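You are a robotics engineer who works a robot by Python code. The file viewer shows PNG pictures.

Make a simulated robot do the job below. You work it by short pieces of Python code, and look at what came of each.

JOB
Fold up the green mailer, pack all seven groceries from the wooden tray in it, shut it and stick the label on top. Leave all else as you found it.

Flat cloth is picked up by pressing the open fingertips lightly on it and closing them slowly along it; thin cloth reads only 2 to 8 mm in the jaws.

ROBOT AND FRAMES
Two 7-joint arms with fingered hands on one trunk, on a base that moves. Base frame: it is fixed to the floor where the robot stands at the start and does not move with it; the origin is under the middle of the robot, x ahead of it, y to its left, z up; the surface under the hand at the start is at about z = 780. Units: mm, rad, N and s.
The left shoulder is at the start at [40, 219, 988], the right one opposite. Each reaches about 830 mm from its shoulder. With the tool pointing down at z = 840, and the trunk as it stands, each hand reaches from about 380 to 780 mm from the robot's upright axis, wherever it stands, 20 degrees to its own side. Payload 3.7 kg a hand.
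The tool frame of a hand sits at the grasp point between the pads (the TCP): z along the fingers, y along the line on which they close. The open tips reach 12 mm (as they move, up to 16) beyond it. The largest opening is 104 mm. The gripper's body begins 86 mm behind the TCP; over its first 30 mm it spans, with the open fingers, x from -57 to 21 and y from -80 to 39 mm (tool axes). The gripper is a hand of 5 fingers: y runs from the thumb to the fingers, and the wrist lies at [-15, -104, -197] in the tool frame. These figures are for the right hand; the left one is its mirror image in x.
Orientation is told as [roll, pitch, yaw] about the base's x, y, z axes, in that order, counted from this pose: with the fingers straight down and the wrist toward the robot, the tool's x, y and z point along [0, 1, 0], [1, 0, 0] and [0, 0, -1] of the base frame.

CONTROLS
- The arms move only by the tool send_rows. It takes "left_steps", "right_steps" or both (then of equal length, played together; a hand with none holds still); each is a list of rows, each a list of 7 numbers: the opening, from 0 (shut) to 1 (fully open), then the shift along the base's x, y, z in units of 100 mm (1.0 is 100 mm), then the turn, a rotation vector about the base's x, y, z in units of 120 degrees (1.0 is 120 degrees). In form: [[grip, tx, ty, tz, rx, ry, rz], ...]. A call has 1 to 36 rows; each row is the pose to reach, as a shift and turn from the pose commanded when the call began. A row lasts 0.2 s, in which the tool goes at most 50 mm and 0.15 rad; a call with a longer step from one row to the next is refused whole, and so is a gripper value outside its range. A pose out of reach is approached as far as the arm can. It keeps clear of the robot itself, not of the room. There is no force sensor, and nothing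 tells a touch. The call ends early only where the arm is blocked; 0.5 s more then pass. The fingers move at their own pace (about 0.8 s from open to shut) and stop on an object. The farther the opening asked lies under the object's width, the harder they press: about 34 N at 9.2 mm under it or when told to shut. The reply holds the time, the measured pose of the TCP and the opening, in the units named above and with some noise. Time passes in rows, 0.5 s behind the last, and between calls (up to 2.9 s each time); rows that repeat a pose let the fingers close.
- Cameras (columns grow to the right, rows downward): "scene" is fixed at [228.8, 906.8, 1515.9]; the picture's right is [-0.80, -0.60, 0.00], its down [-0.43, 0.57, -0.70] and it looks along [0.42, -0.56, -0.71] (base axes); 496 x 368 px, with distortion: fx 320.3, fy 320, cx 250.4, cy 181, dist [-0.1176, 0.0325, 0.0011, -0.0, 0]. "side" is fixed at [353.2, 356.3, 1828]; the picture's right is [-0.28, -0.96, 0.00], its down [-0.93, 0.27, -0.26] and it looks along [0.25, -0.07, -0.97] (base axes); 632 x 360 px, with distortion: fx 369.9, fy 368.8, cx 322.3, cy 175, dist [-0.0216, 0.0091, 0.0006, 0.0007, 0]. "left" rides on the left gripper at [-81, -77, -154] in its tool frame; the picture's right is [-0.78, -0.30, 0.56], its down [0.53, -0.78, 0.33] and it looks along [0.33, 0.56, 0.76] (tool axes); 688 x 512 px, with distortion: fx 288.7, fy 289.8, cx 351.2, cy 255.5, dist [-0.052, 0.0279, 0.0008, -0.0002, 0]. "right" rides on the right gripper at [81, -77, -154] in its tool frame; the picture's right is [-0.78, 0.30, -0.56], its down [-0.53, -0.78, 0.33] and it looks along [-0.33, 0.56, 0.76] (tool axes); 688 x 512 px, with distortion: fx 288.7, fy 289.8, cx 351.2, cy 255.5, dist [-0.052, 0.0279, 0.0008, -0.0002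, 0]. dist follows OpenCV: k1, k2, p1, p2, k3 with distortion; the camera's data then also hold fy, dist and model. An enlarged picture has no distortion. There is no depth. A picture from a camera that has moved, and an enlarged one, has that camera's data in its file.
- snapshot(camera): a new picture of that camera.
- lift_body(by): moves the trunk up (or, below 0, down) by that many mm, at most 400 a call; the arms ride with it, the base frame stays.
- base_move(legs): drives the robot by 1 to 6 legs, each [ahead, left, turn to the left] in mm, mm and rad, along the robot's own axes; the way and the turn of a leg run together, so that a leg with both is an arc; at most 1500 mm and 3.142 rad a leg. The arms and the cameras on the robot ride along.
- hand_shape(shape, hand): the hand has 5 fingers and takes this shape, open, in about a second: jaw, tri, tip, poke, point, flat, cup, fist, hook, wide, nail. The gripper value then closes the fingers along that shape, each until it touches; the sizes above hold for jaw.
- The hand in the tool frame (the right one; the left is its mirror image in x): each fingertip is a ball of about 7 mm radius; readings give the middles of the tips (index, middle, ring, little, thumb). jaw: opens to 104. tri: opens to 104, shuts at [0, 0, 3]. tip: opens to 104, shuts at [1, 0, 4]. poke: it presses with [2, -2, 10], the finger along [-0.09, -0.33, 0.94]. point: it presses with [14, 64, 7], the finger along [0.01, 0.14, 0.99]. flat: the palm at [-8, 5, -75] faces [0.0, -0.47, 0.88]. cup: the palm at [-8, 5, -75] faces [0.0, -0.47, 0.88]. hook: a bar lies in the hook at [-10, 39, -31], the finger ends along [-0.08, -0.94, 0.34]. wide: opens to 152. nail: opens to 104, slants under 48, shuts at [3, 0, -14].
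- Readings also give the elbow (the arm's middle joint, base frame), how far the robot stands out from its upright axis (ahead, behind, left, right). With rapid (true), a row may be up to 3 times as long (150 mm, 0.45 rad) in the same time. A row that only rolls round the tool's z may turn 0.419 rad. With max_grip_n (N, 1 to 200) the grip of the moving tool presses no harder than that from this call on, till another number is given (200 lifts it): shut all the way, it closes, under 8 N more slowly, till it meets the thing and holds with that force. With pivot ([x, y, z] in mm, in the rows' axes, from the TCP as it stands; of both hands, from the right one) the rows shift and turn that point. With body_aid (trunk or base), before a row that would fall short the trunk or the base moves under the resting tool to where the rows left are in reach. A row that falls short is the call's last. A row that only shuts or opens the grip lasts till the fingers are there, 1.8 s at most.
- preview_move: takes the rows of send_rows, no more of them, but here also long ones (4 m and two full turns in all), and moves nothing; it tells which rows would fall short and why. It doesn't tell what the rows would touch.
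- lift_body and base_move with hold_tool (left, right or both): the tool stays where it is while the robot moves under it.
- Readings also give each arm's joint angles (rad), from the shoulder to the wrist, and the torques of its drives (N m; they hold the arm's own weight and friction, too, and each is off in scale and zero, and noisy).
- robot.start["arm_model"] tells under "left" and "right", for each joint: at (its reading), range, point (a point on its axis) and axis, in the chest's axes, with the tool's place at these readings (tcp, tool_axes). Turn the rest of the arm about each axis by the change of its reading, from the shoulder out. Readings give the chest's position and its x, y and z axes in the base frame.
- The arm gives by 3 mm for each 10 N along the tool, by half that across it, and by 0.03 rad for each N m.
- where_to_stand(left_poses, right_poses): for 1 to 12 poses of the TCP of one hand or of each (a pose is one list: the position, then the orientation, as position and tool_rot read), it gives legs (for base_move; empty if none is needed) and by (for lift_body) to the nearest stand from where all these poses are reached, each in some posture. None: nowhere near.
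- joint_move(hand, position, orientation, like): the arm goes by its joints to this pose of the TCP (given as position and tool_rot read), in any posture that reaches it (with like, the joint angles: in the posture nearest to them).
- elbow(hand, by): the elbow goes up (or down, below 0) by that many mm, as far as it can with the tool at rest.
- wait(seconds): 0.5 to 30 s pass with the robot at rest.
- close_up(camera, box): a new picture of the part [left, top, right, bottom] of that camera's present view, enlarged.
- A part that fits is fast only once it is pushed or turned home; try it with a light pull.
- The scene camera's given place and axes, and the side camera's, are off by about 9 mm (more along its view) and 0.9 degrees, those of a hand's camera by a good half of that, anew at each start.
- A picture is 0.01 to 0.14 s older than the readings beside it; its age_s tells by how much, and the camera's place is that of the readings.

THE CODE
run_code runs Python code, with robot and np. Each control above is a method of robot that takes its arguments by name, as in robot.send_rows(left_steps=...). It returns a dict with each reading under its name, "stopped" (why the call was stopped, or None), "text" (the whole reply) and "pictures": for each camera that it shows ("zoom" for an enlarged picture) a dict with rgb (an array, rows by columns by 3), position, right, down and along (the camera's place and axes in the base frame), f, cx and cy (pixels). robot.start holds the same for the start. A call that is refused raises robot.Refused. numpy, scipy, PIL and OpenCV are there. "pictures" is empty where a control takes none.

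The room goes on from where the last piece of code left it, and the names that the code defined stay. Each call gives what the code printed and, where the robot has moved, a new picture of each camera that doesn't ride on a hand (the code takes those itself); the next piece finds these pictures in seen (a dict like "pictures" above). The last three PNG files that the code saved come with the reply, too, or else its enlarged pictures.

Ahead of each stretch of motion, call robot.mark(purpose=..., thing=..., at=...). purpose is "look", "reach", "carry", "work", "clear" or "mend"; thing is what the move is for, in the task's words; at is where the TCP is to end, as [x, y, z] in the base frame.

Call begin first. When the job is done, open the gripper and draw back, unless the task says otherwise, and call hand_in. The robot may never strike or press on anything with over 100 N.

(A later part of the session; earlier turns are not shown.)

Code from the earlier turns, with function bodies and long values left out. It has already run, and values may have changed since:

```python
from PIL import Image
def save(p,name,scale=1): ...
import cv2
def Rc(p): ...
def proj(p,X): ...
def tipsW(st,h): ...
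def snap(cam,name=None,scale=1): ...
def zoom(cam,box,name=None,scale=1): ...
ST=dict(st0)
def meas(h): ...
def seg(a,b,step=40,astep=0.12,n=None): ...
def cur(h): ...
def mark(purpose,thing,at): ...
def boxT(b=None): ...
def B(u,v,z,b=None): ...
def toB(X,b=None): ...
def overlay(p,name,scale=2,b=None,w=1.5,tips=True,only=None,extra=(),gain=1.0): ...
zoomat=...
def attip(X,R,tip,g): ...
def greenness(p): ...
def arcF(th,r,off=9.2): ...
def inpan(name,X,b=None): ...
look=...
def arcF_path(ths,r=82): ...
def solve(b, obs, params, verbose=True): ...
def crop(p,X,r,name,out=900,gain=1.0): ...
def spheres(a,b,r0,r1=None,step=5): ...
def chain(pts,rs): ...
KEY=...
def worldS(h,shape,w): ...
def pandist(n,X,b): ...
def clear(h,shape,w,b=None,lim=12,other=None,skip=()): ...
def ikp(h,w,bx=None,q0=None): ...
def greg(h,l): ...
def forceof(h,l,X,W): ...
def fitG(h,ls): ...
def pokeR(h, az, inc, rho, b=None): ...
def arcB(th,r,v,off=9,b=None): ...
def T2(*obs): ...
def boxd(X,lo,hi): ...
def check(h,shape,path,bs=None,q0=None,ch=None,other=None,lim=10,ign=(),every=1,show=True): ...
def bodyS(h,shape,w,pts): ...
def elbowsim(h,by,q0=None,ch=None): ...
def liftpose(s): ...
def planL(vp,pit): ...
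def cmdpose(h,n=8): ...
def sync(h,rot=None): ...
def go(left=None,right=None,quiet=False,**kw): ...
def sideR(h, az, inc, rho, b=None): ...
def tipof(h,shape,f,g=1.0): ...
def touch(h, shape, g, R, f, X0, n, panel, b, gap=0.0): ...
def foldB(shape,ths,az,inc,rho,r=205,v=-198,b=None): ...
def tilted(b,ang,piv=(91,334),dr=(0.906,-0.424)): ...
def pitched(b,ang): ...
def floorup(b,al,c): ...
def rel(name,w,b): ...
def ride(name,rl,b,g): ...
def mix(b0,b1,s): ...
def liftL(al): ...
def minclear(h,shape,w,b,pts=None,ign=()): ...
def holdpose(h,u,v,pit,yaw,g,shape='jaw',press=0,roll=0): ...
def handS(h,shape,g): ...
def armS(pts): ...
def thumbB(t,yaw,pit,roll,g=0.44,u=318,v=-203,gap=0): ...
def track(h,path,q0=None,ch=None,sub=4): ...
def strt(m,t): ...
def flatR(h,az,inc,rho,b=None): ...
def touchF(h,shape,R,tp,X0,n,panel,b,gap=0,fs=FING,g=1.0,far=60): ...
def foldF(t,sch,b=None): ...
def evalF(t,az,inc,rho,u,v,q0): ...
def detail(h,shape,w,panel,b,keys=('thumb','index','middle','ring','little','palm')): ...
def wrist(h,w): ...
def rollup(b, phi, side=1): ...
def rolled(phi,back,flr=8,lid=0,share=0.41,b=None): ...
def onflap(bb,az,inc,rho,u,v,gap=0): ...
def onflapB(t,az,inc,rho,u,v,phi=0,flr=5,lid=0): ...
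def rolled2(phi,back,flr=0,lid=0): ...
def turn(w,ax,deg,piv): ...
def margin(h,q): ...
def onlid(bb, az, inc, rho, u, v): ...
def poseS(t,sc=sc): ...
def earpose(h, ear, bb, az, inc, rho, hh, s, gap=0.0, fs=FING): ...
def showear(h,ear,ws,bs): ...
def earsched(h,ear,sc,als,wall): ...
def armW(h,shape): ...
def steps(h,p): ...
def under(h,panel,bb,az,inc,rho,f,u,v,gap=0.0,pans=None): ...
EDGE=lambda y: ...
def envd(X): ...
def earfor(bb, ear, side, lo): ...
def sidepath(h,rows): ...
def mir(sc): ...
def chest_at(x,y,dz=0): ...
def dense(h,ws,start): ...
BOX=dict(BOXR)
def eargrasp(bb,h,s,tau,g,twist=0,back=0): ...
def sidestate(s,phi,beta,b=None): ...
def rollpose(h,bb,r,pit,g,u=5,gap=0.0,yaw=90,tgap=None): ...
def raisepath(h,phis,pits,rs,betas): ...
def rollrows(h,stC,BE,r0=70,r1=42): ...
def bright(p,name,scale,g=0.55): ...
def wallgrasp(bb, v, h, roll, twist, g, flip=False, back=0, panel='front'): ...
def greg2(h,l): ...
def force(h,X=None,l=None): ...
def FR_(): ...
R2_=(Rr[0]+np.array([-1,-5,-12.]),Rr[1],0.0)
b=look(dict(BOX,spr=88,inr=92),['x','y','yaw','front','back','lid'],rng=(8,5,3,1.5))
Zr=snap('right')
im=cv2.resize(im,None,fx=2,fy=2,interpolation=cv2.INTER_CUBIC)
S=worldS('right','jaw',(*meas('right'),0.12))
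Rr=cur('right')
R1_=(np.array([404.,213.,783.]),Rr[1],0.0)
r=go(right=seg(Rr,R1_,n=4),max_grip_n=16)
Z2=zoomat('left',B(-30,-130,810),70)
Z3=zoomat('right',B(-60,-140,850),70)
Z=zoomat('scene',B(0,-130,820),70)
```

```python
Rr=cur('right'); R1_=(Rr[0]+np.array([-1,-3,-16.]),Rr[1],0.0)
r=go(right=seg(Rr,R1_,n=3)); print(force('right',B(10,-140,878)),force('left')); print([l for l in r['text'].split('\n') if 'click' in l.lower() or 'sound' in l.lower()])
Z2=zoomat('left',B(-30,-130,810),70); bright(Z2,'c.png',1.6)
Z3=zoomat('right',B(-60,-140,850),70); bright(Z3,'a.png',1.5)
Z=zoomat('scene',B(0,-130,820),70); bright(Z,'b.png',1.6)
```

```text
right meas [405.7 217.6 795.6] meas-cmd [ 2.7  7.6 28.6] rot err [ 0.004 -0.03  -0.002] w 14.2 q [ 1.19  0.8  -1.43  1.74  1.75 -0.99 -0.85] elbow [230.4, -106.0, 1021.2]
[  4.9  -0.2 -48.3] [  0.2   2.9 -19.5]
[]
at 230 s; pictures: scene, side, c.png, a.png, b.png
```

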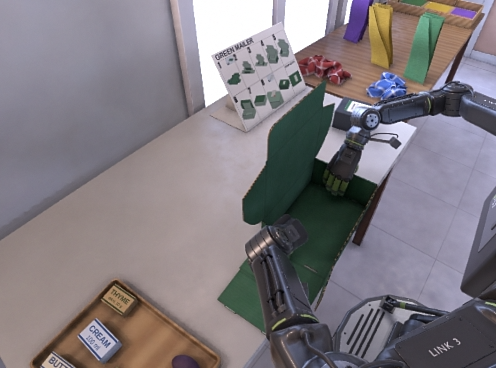

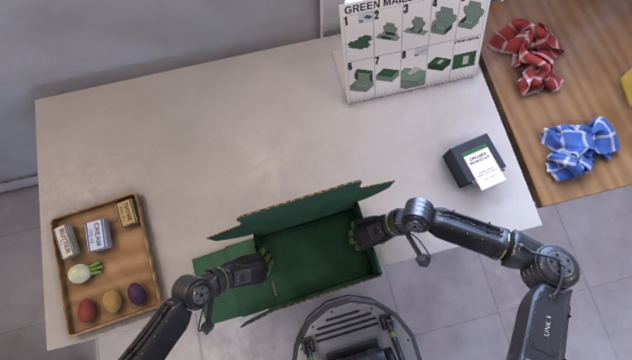

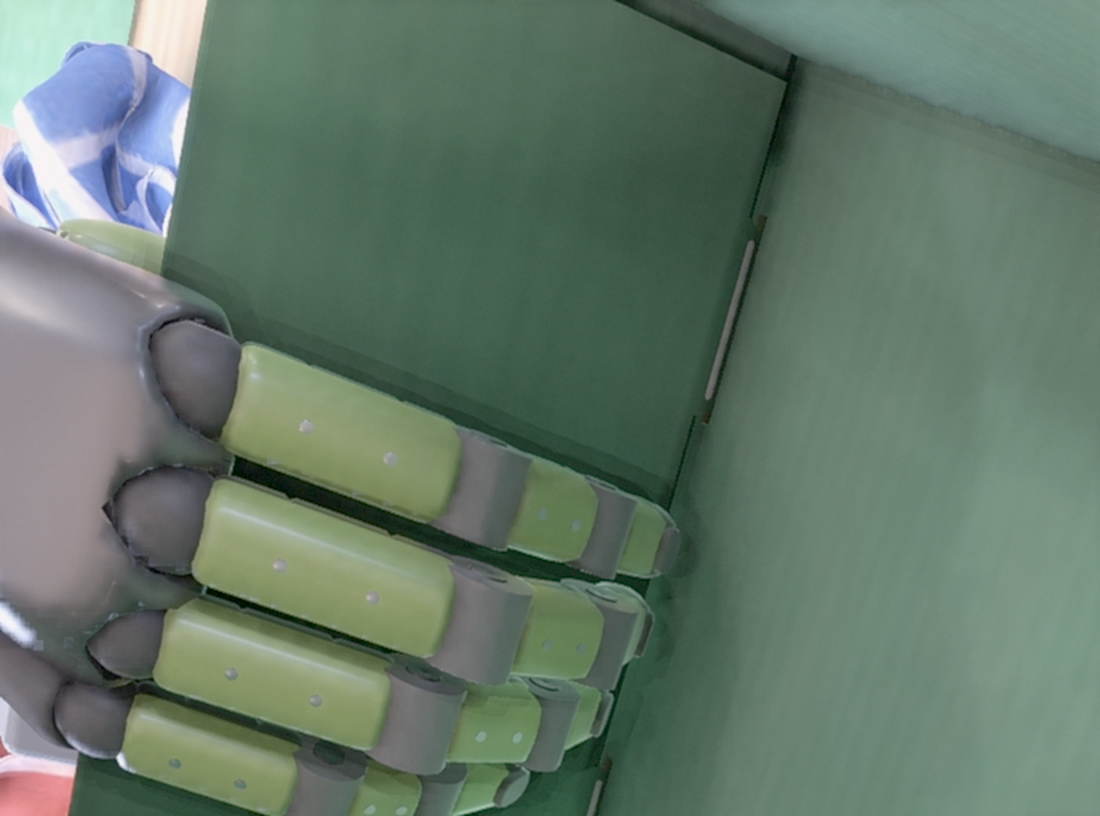

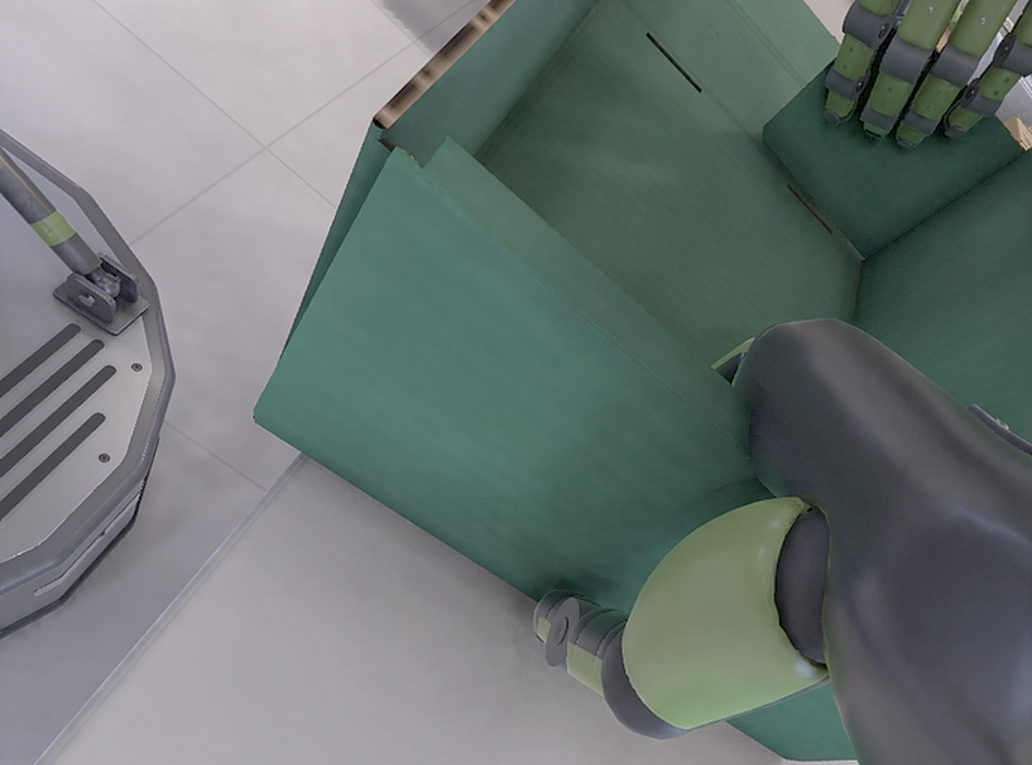

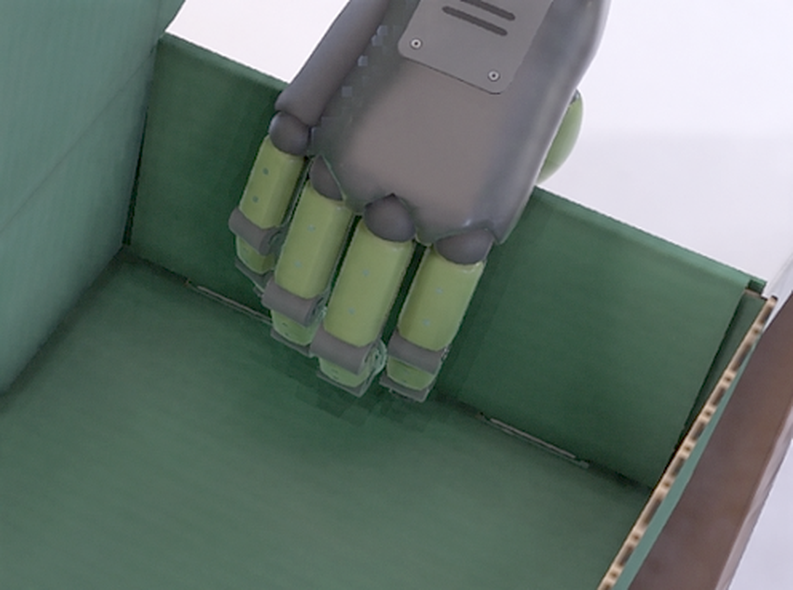

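```python
Z2=zoomat('left',B(-55,-135,785),20); bright(Z2,'c.png',1.6)
Z=zoomat('scene',B(-55,-135,785),20); bright(Z,'b.png',1.6)
Z3=zoomat('right',B(-93,-140,872),15); bright(Z3,'a.png',1.5)
print(ST['right_fingertips'])
```

```text
[[6.3, 11.1, 2.3], [-10.4, 10.8, 1.2], [-26.6, 12.6, 0.1], [-43.8, 12.4, -11.7], [0.8, -7.6, 1.0]]
at 230 s; pictures: c.png, b.png, a.png
```

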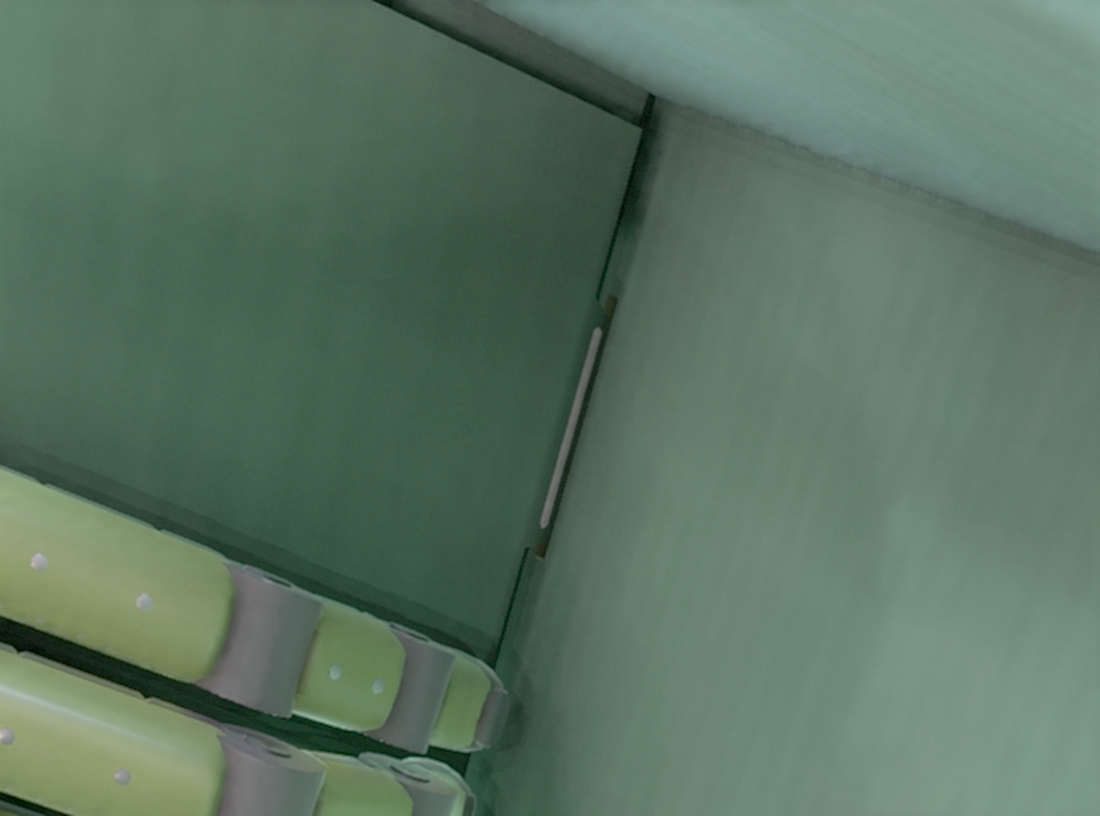

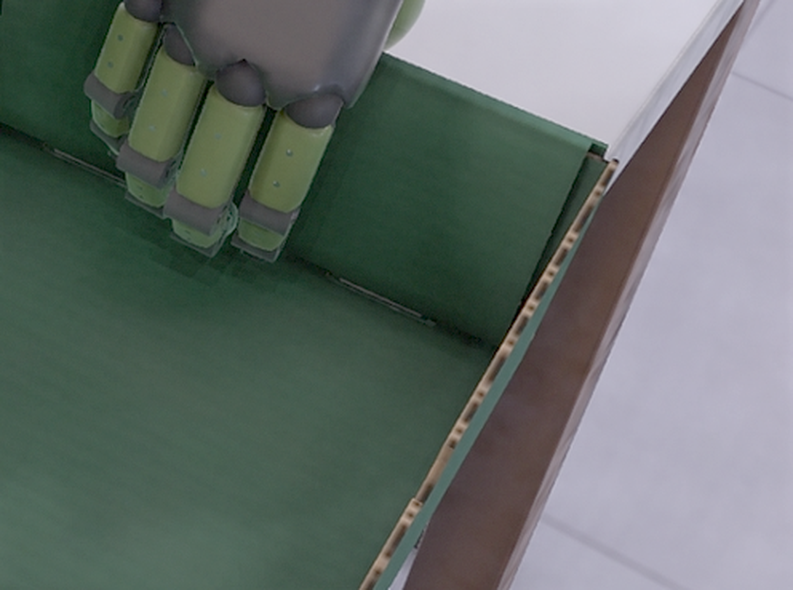

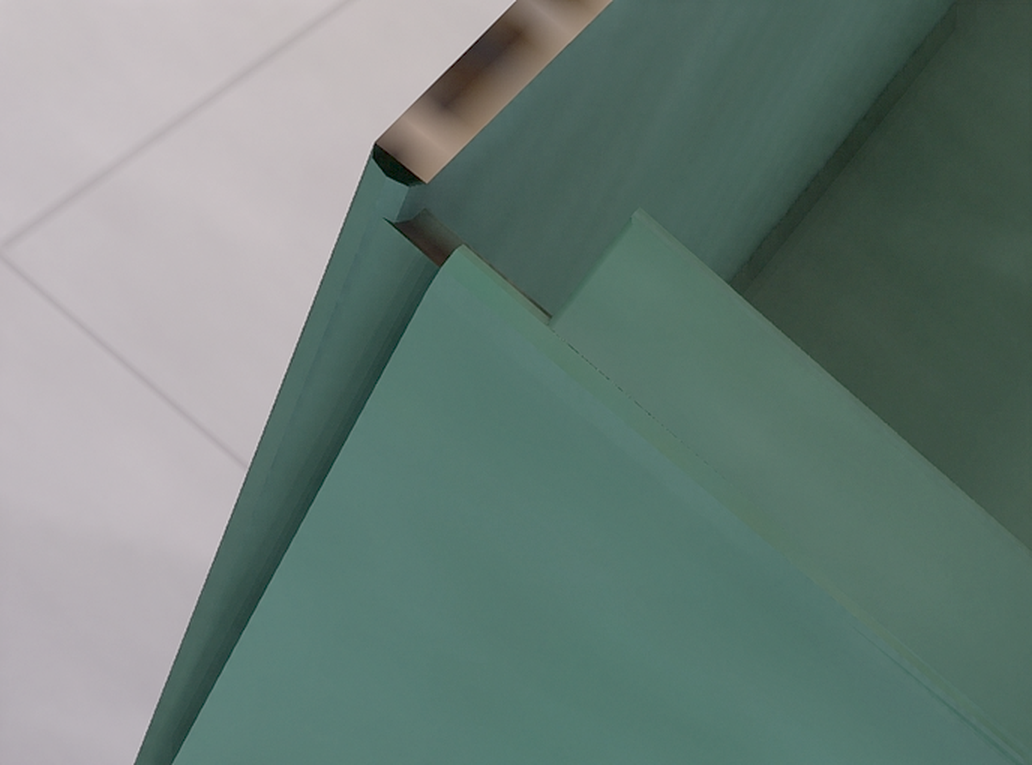

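```python
Rr=cur('right'); R1_=(Rr[0]+np.array([-2,-1,-12.]),Rr[1],0.0)
r=go(right=seg(Rr,R1_,n=3)); print(force('right',B(10,-140,878)),force('left'))
Z2=zoomat('left',B(-55,-135,785),20); bright(Z2,'c.png',1.6)
Z=zoomat('scene',B(-55,-135,785),20); bright(Z,'b.png',1.6)
Z3=zoomat('right',B(-93,-140,872),15); bright(Z3,'a.png',1.5)
```

```text
STOPPED: stopped in row 2 (right hand): the arm was blocked; the commanded pose is now the measured one
stopped in row 2 (right hand): the arm was blocked; the commanded pose is now the measured one
sync right [408.7 216.4 793.1] meas-cmd [0.4 1.2 3.3] rot [ 0.011  0.009 -0.02 ] fit 1.79
left meas [436.7 510.1 832.3] meas-cmd [ 3.3 -1.1 11.9] rot err [-0.021 -0.02  -0.005] w 5.5 q [ 1.74  1.05 -2.08  1.84  2.25 -0.62 -1.69] elbow [187.6, 812.0, 1123.9]
right meas [409.1 217.6 796.4] meas-cmd [0.4 1.2 3.3] rot err [-0.011 -0.009  0.02 ] w 13.0 q [ 1.2   0.8  -1.42  1.75  1.73 -1.   -0.83] elbow [235.9, -109.3, 1020.7]
Traceback (most recent call last):
  File "code181", line 3, in <module>
    r=go(right=seg(Rr,R1_,n=3)); print(force('right',B(10,-140,878)),force('left'))
  File "code49", line 25, in go
    status(); raise RuntimeError('stopped')
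              ^^^^^^^^^^^^^^^^^^^^^^^^^^^^^
RuntimeError: stopped
at 231 s; pictures: scene, side
```

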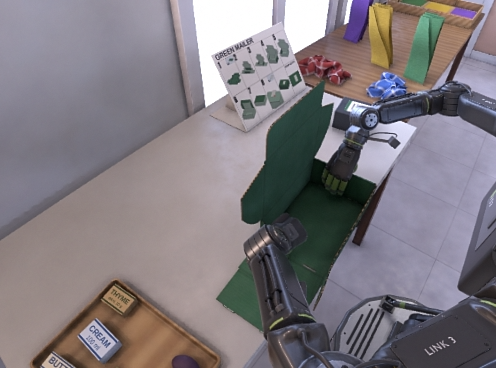

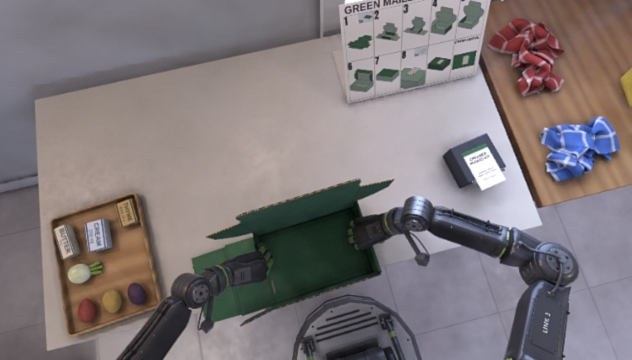

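```python
print(force('right',B(10,-140,878)),force('left'))
b=look(dict(BOX),['x','y','yaw','front','back','lid'],rng=(8,5,3,1.5))
print({k:round(v,1) for k,v in b.items()}); BOX.update(b)
Z2=zoomat('left',B(-55,-135,785),20); bright(Z2,'c.png',1.6)
Z=zoomat('scene',B(-55,-135,785),20); bright(Z,'b.png',1.6)
Z3=zoomat('right',B(-93,-140,872),15); bright(Z3,'a.png',1.5)
```

```text
[ 3.6  0.6 -8.2] [ 0.  -0.2 -5.5]
633 pts, med res 0.87 {'x': 410.9, 'y': 357.7, 'yaw': 1.3, 'front': 87.7, 'back': 89.8, 'lid': 1.2}
{'x': 410.9, 'y': 357.7, 'yaw': 1.3, 'z': 781.2, 'efl': -9.6, 'efr': 92, 'front': 87.7, 'back': 89.8, 'lid': 1.2, 'flr': 0, 'ebr': 91, 'outr': 90.5, 'inr': 117, 'spr': 62, 'ebl': 71}
at 231 s; pictures: c.png, b.png, a.png
```

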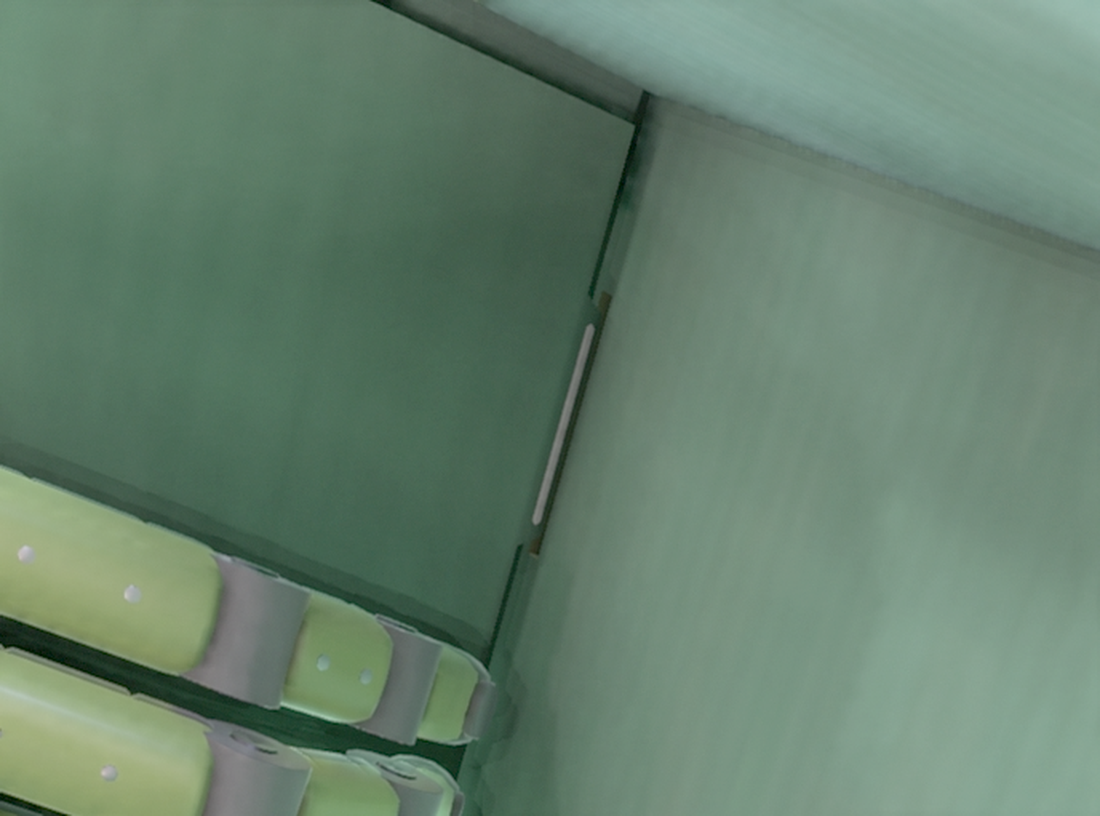

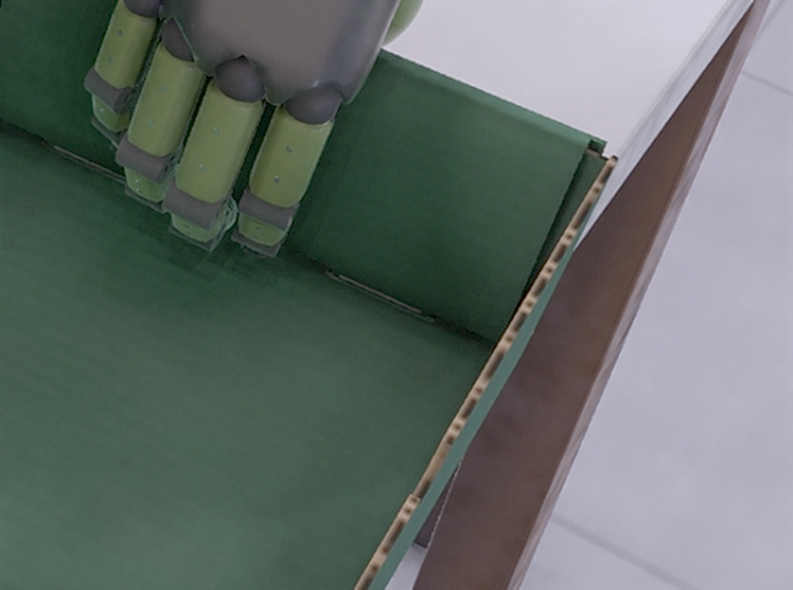

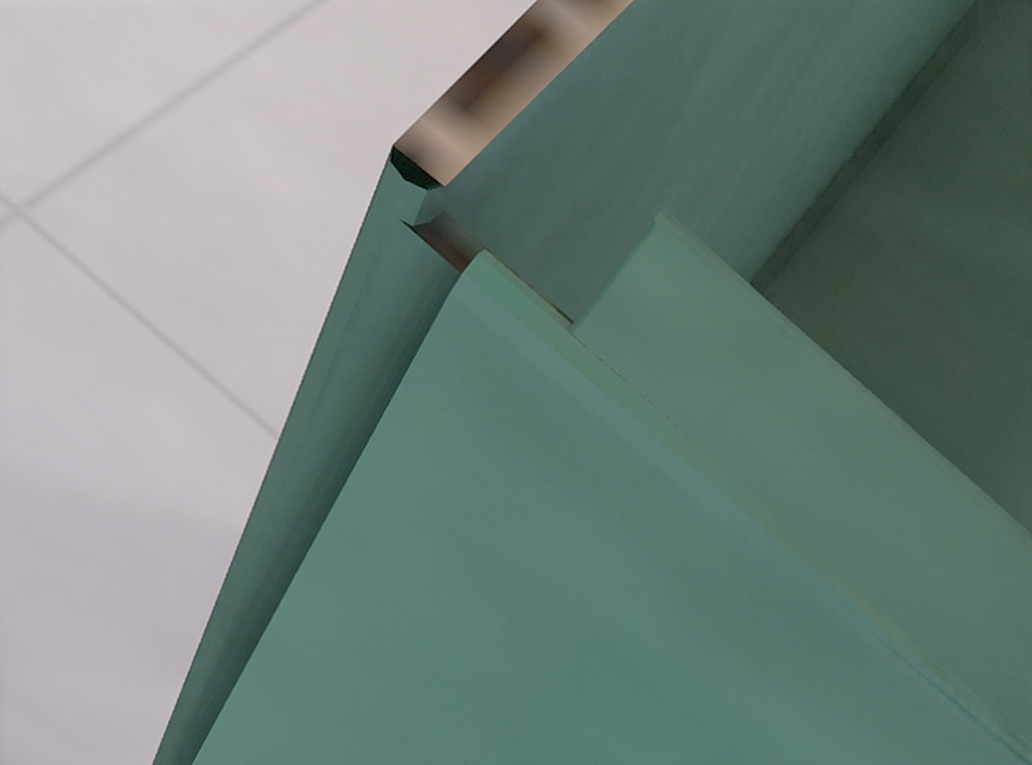

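```python
sync('left')
def section(cam,X0,r=20,half=(14,9),sc=40,n=3):
    # picture resampled: across = along u, down = offset normal to the view ray in the v-z plane
    acc=[]
    for i in range(n):
        Z=zoomat(cam,X0,r); t,R=boxT(); d=(X0-Z['position'])@R; e=np.arctan2(-d[2],-d[1]); nrm=R@np.array([0,-np.sin(e),np.cos(e)])
        us=np.linspace(-half[0]*2,half[0]*2,half[0]*sc*2); ns=np.linspace(half[1],-half[1],half[1]*sc)
        P=X0+us[None,:,None]*R[:,0]+ns[:,None,None]*nrm; uv=proj(Z,P.reshape(-1,3)).reshape(len(ns),len(us),2).astype(np.float32)
        acc.append(cv2.remap(Z['rgb'],uv[...,0],uv[...,1],cv2.INTER_CUBIC).astype(float))
    im=np.mean(acc,0); im=np.clip((im/np.percentile(im,99.5))**0.8*255,0,255).astype(np.uint8); print(cam,'elev',np.degrees(e).round(1)); return im
X0=B(-51,-134,782.7)
ims=[section(c,X0) for c in('left','scene','side')]
Image.fromarray(np.vstack(ims)).save('a.png')
Z=zoomat('left',B(-51,137,782),25); bright(Z,'b.png',1.5)
Z=zoomat('scene',B(51,335,782),20); bright(Z,'c.png',1.6)
```

```text
sync left [435.5 509.3 830.3] meas-cmd [1.2 0.8 2. ] rot [0.028 0.004 0.006] fit 1.3
left elev 21.0
scene elev 46.9
side elev 82.7
at 231 s; pictures: scene, side, a.png, b.png, c.png
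```

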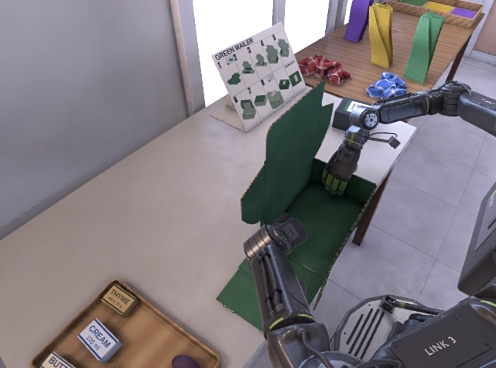

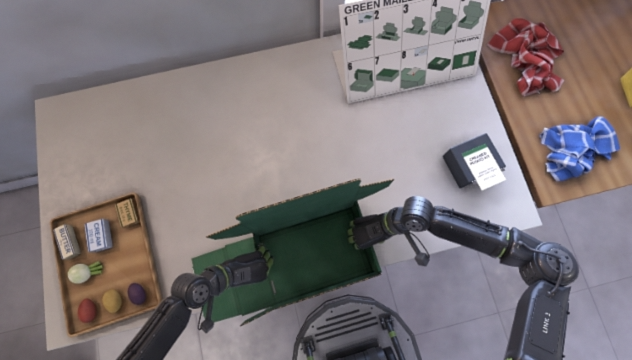

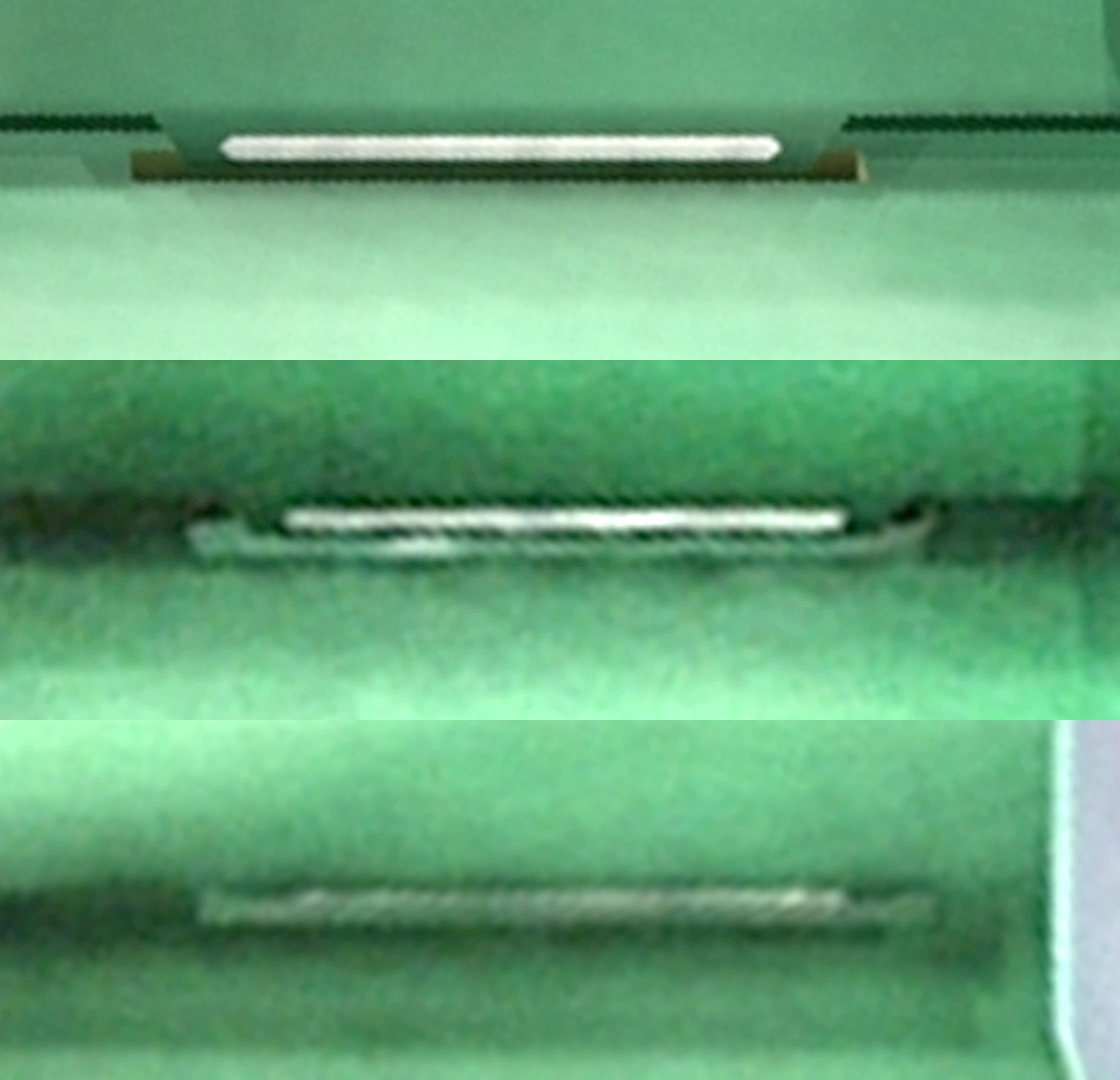

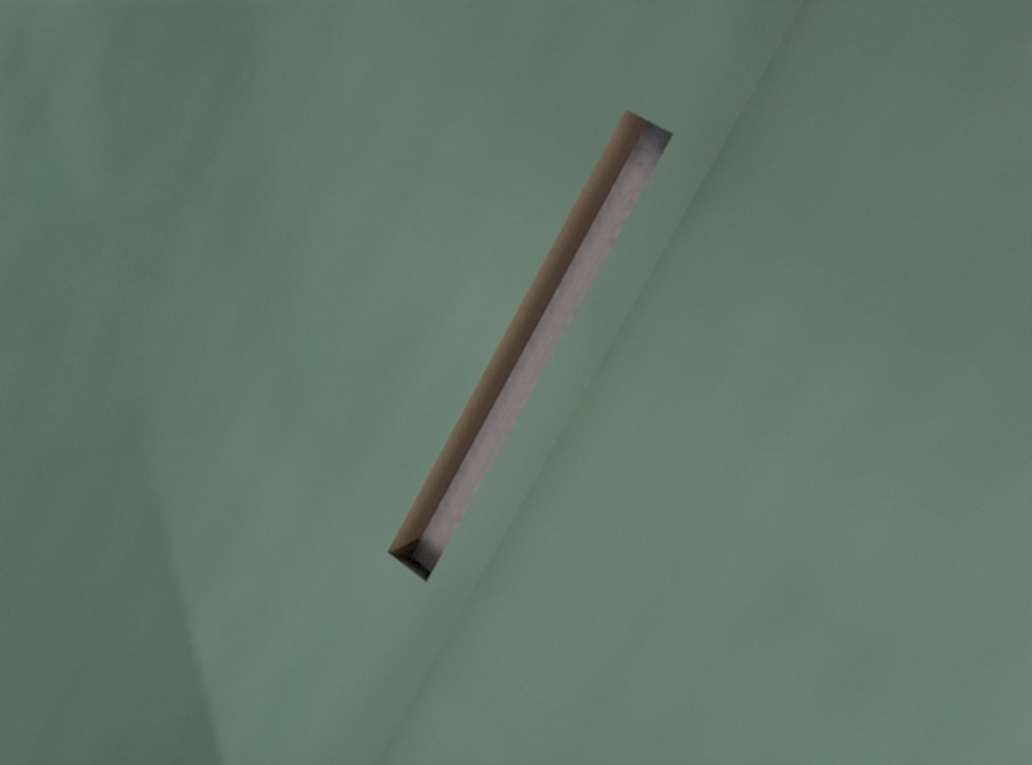

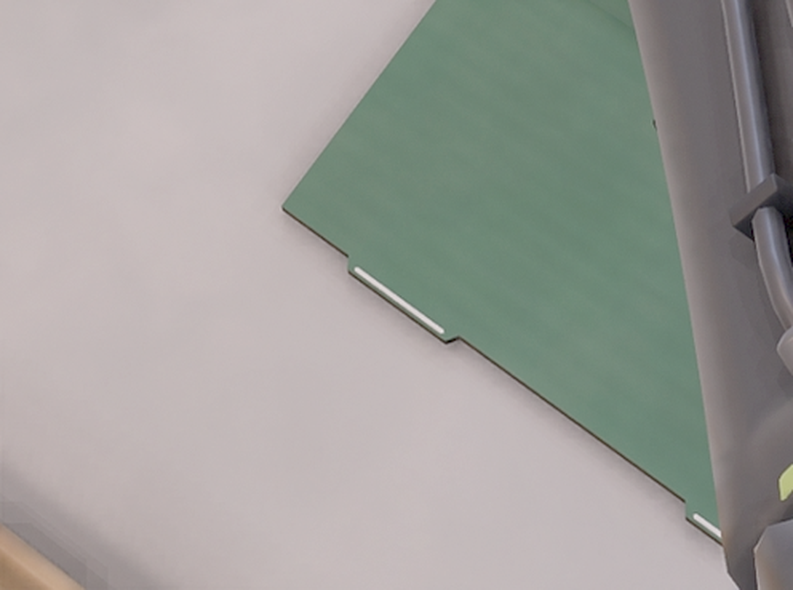

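```python
Rr=cur('right'); R1_=(np.array([406.,211.,771.]),Rr[1],0.0)
p=seg(Rr,R1_,n=3)+[(R1_[0],R1_[1],0.17),(R1_[0],R1_[1],0.17)]
mark('work','green mailer right inner wall',[408,217,794])
r=go(right=p); print(force('right',B(10,-140,878)),force('left')); print([l for l in r['text'].split('\n') if 'click' in l.lower()])
X0=B(-51,-134,782.7); ims=[section(c,X0) for c in('left','scene')]
Image.fromarray(np.vstack(ims)).save('a.png')
Z3=zoomat('right',B(-93,-140,872),15); bright(Z3,'c.png',1.2)
```

```text
right meas [409.4 219.4 795.3] meas-cmd [ 3.4  8.4 24.3] rot err [-0.003 -0.024  0.014] w 19.0 q [ 1.18  0.8  -1.41  1.74  1.72 -0.98 -0.85] elbow [229.9, -109.5, 1018.0]
[  1.8  -5.9 -40.6] [-3.1 -0.8 -3.6]
[]
left elev 21.1
scene elev 46.9
at 232 s; pictures: scene, side, a.png, c.png
```

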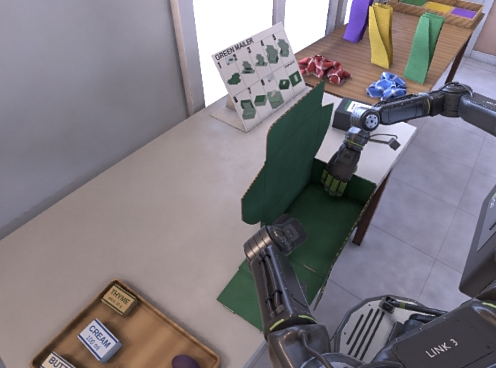

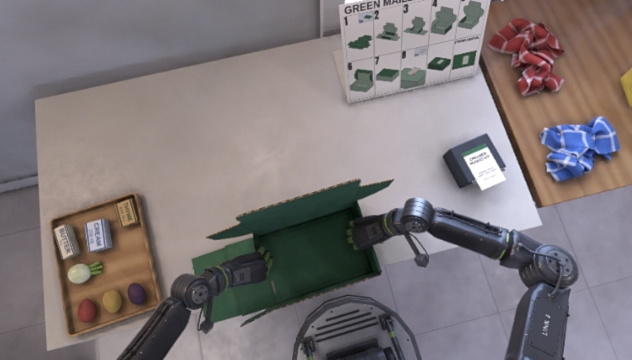

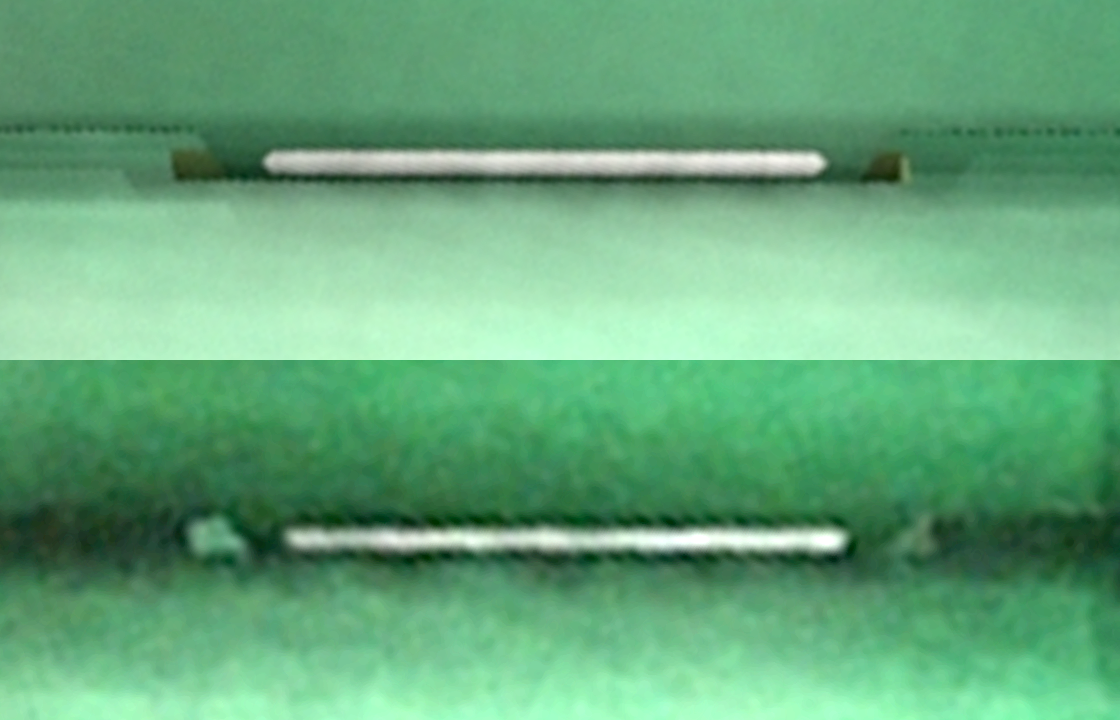

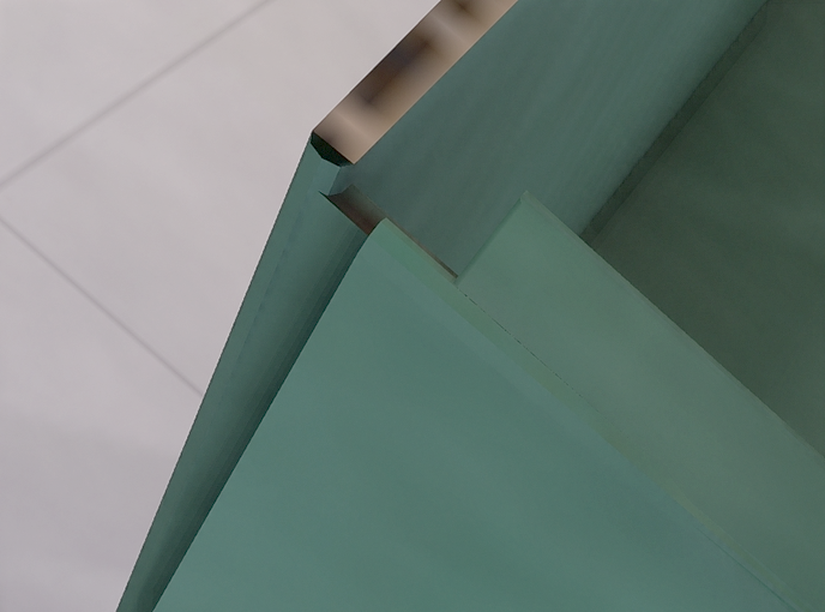

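```python
Z2=zoomat('left',B(0,-125,790),20); bright(Z2,'a.png',1.6); overlay(Z2,'b.png',1.6,b=BOX,only=['floor'])
Z3=zoomat('right',B(0,-142,872),22); bright(Z3,'c.png',1.5)
print(tipsW('right') if True else '')
```

```text
Traceback (most recent call last):
  File "code185", line 4, in <module>
    print(tipsW('right') if True else '')
          ~~~~~^^^^^^^^^
TypeError: tipsW() missing 1 required positional argument: 'h'
at 232 s; pictures: a.png, b.png, c.png
```

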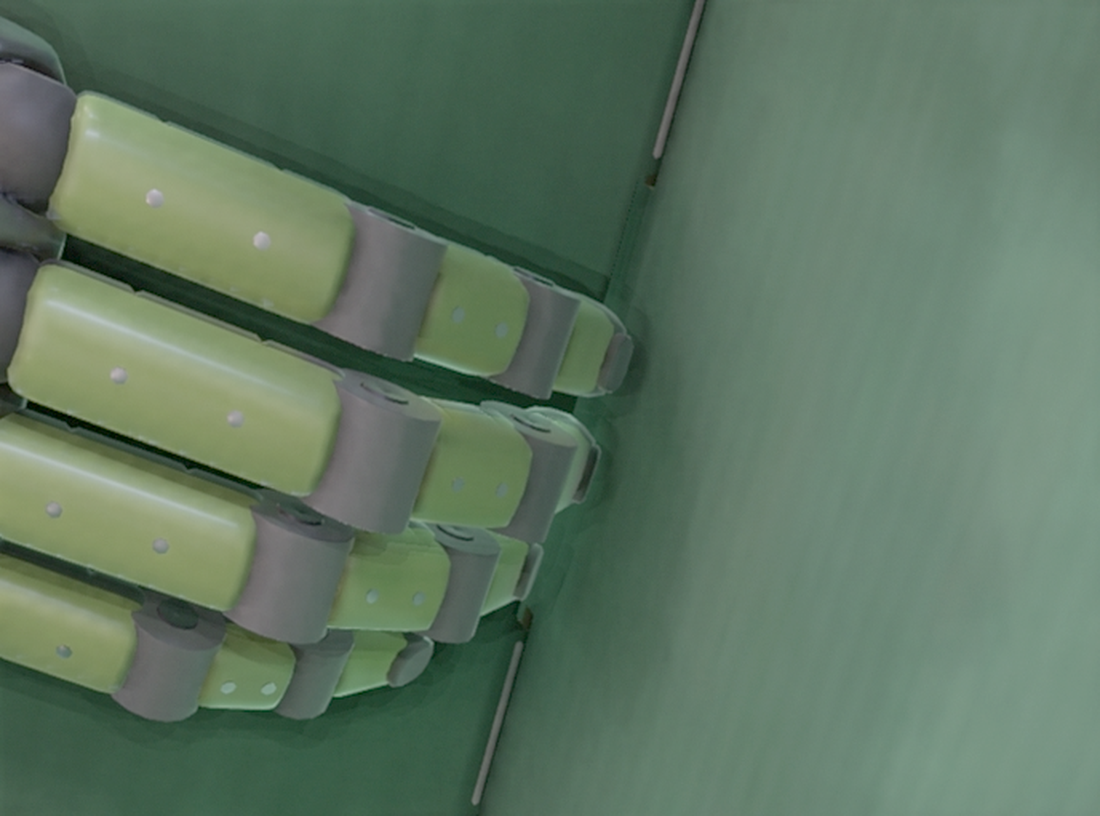

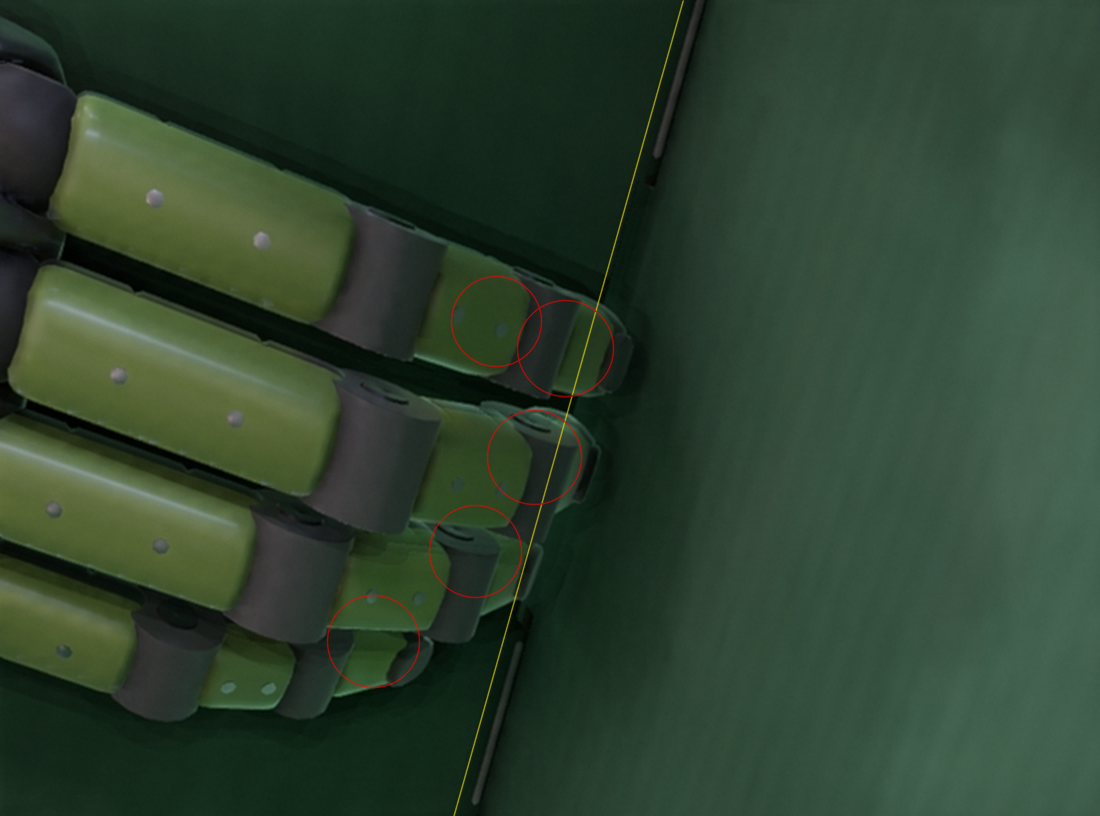

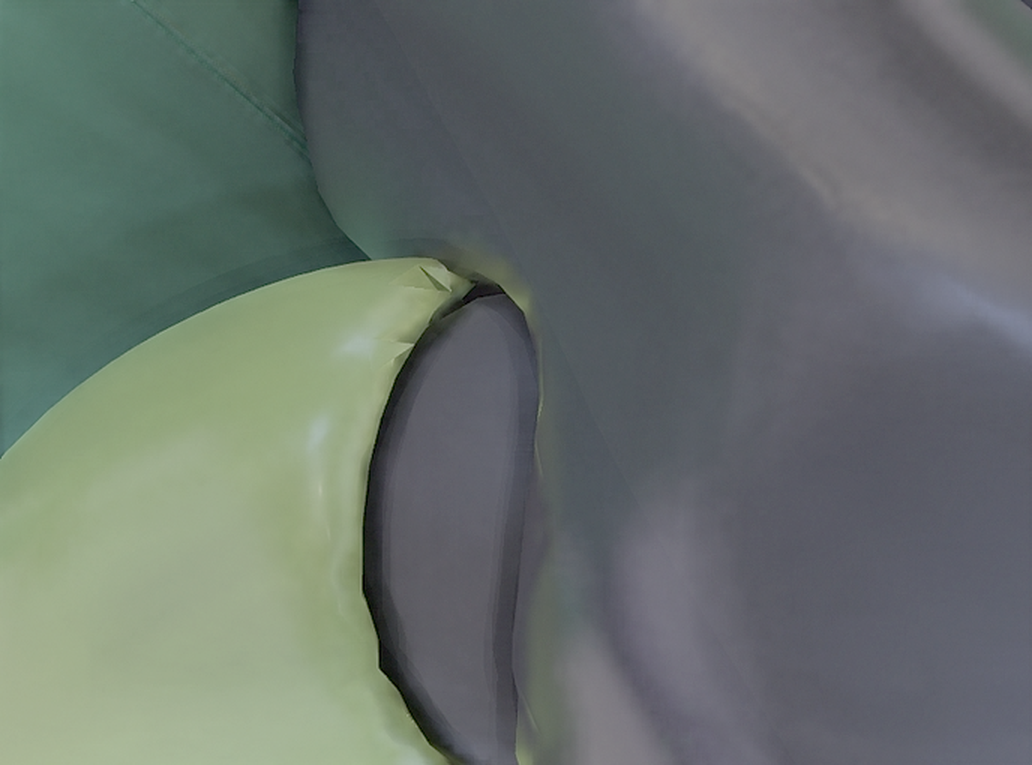

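```python
Z=zoom('side',[385,0,490,60]); save(Z['rgb'],'a.png') if False else Image.fromarray(Z['rgb']).resize((1580,900),Image.LANCZOS).save('a.png')
Z=zoom('side',[340,40,445,100]); Image.fromarray(Z['rgb']).resize((1580,900),Image.LANCZOS).save('b.png')
Z=zoom('scene',[215,30,305,97]); Image.fromarray(Z['rgb']).resize((1240,920),Image.LANCZOS).save('c.png')
```

```text
at 232 s; pictures: a.png, b.png, c.png
```

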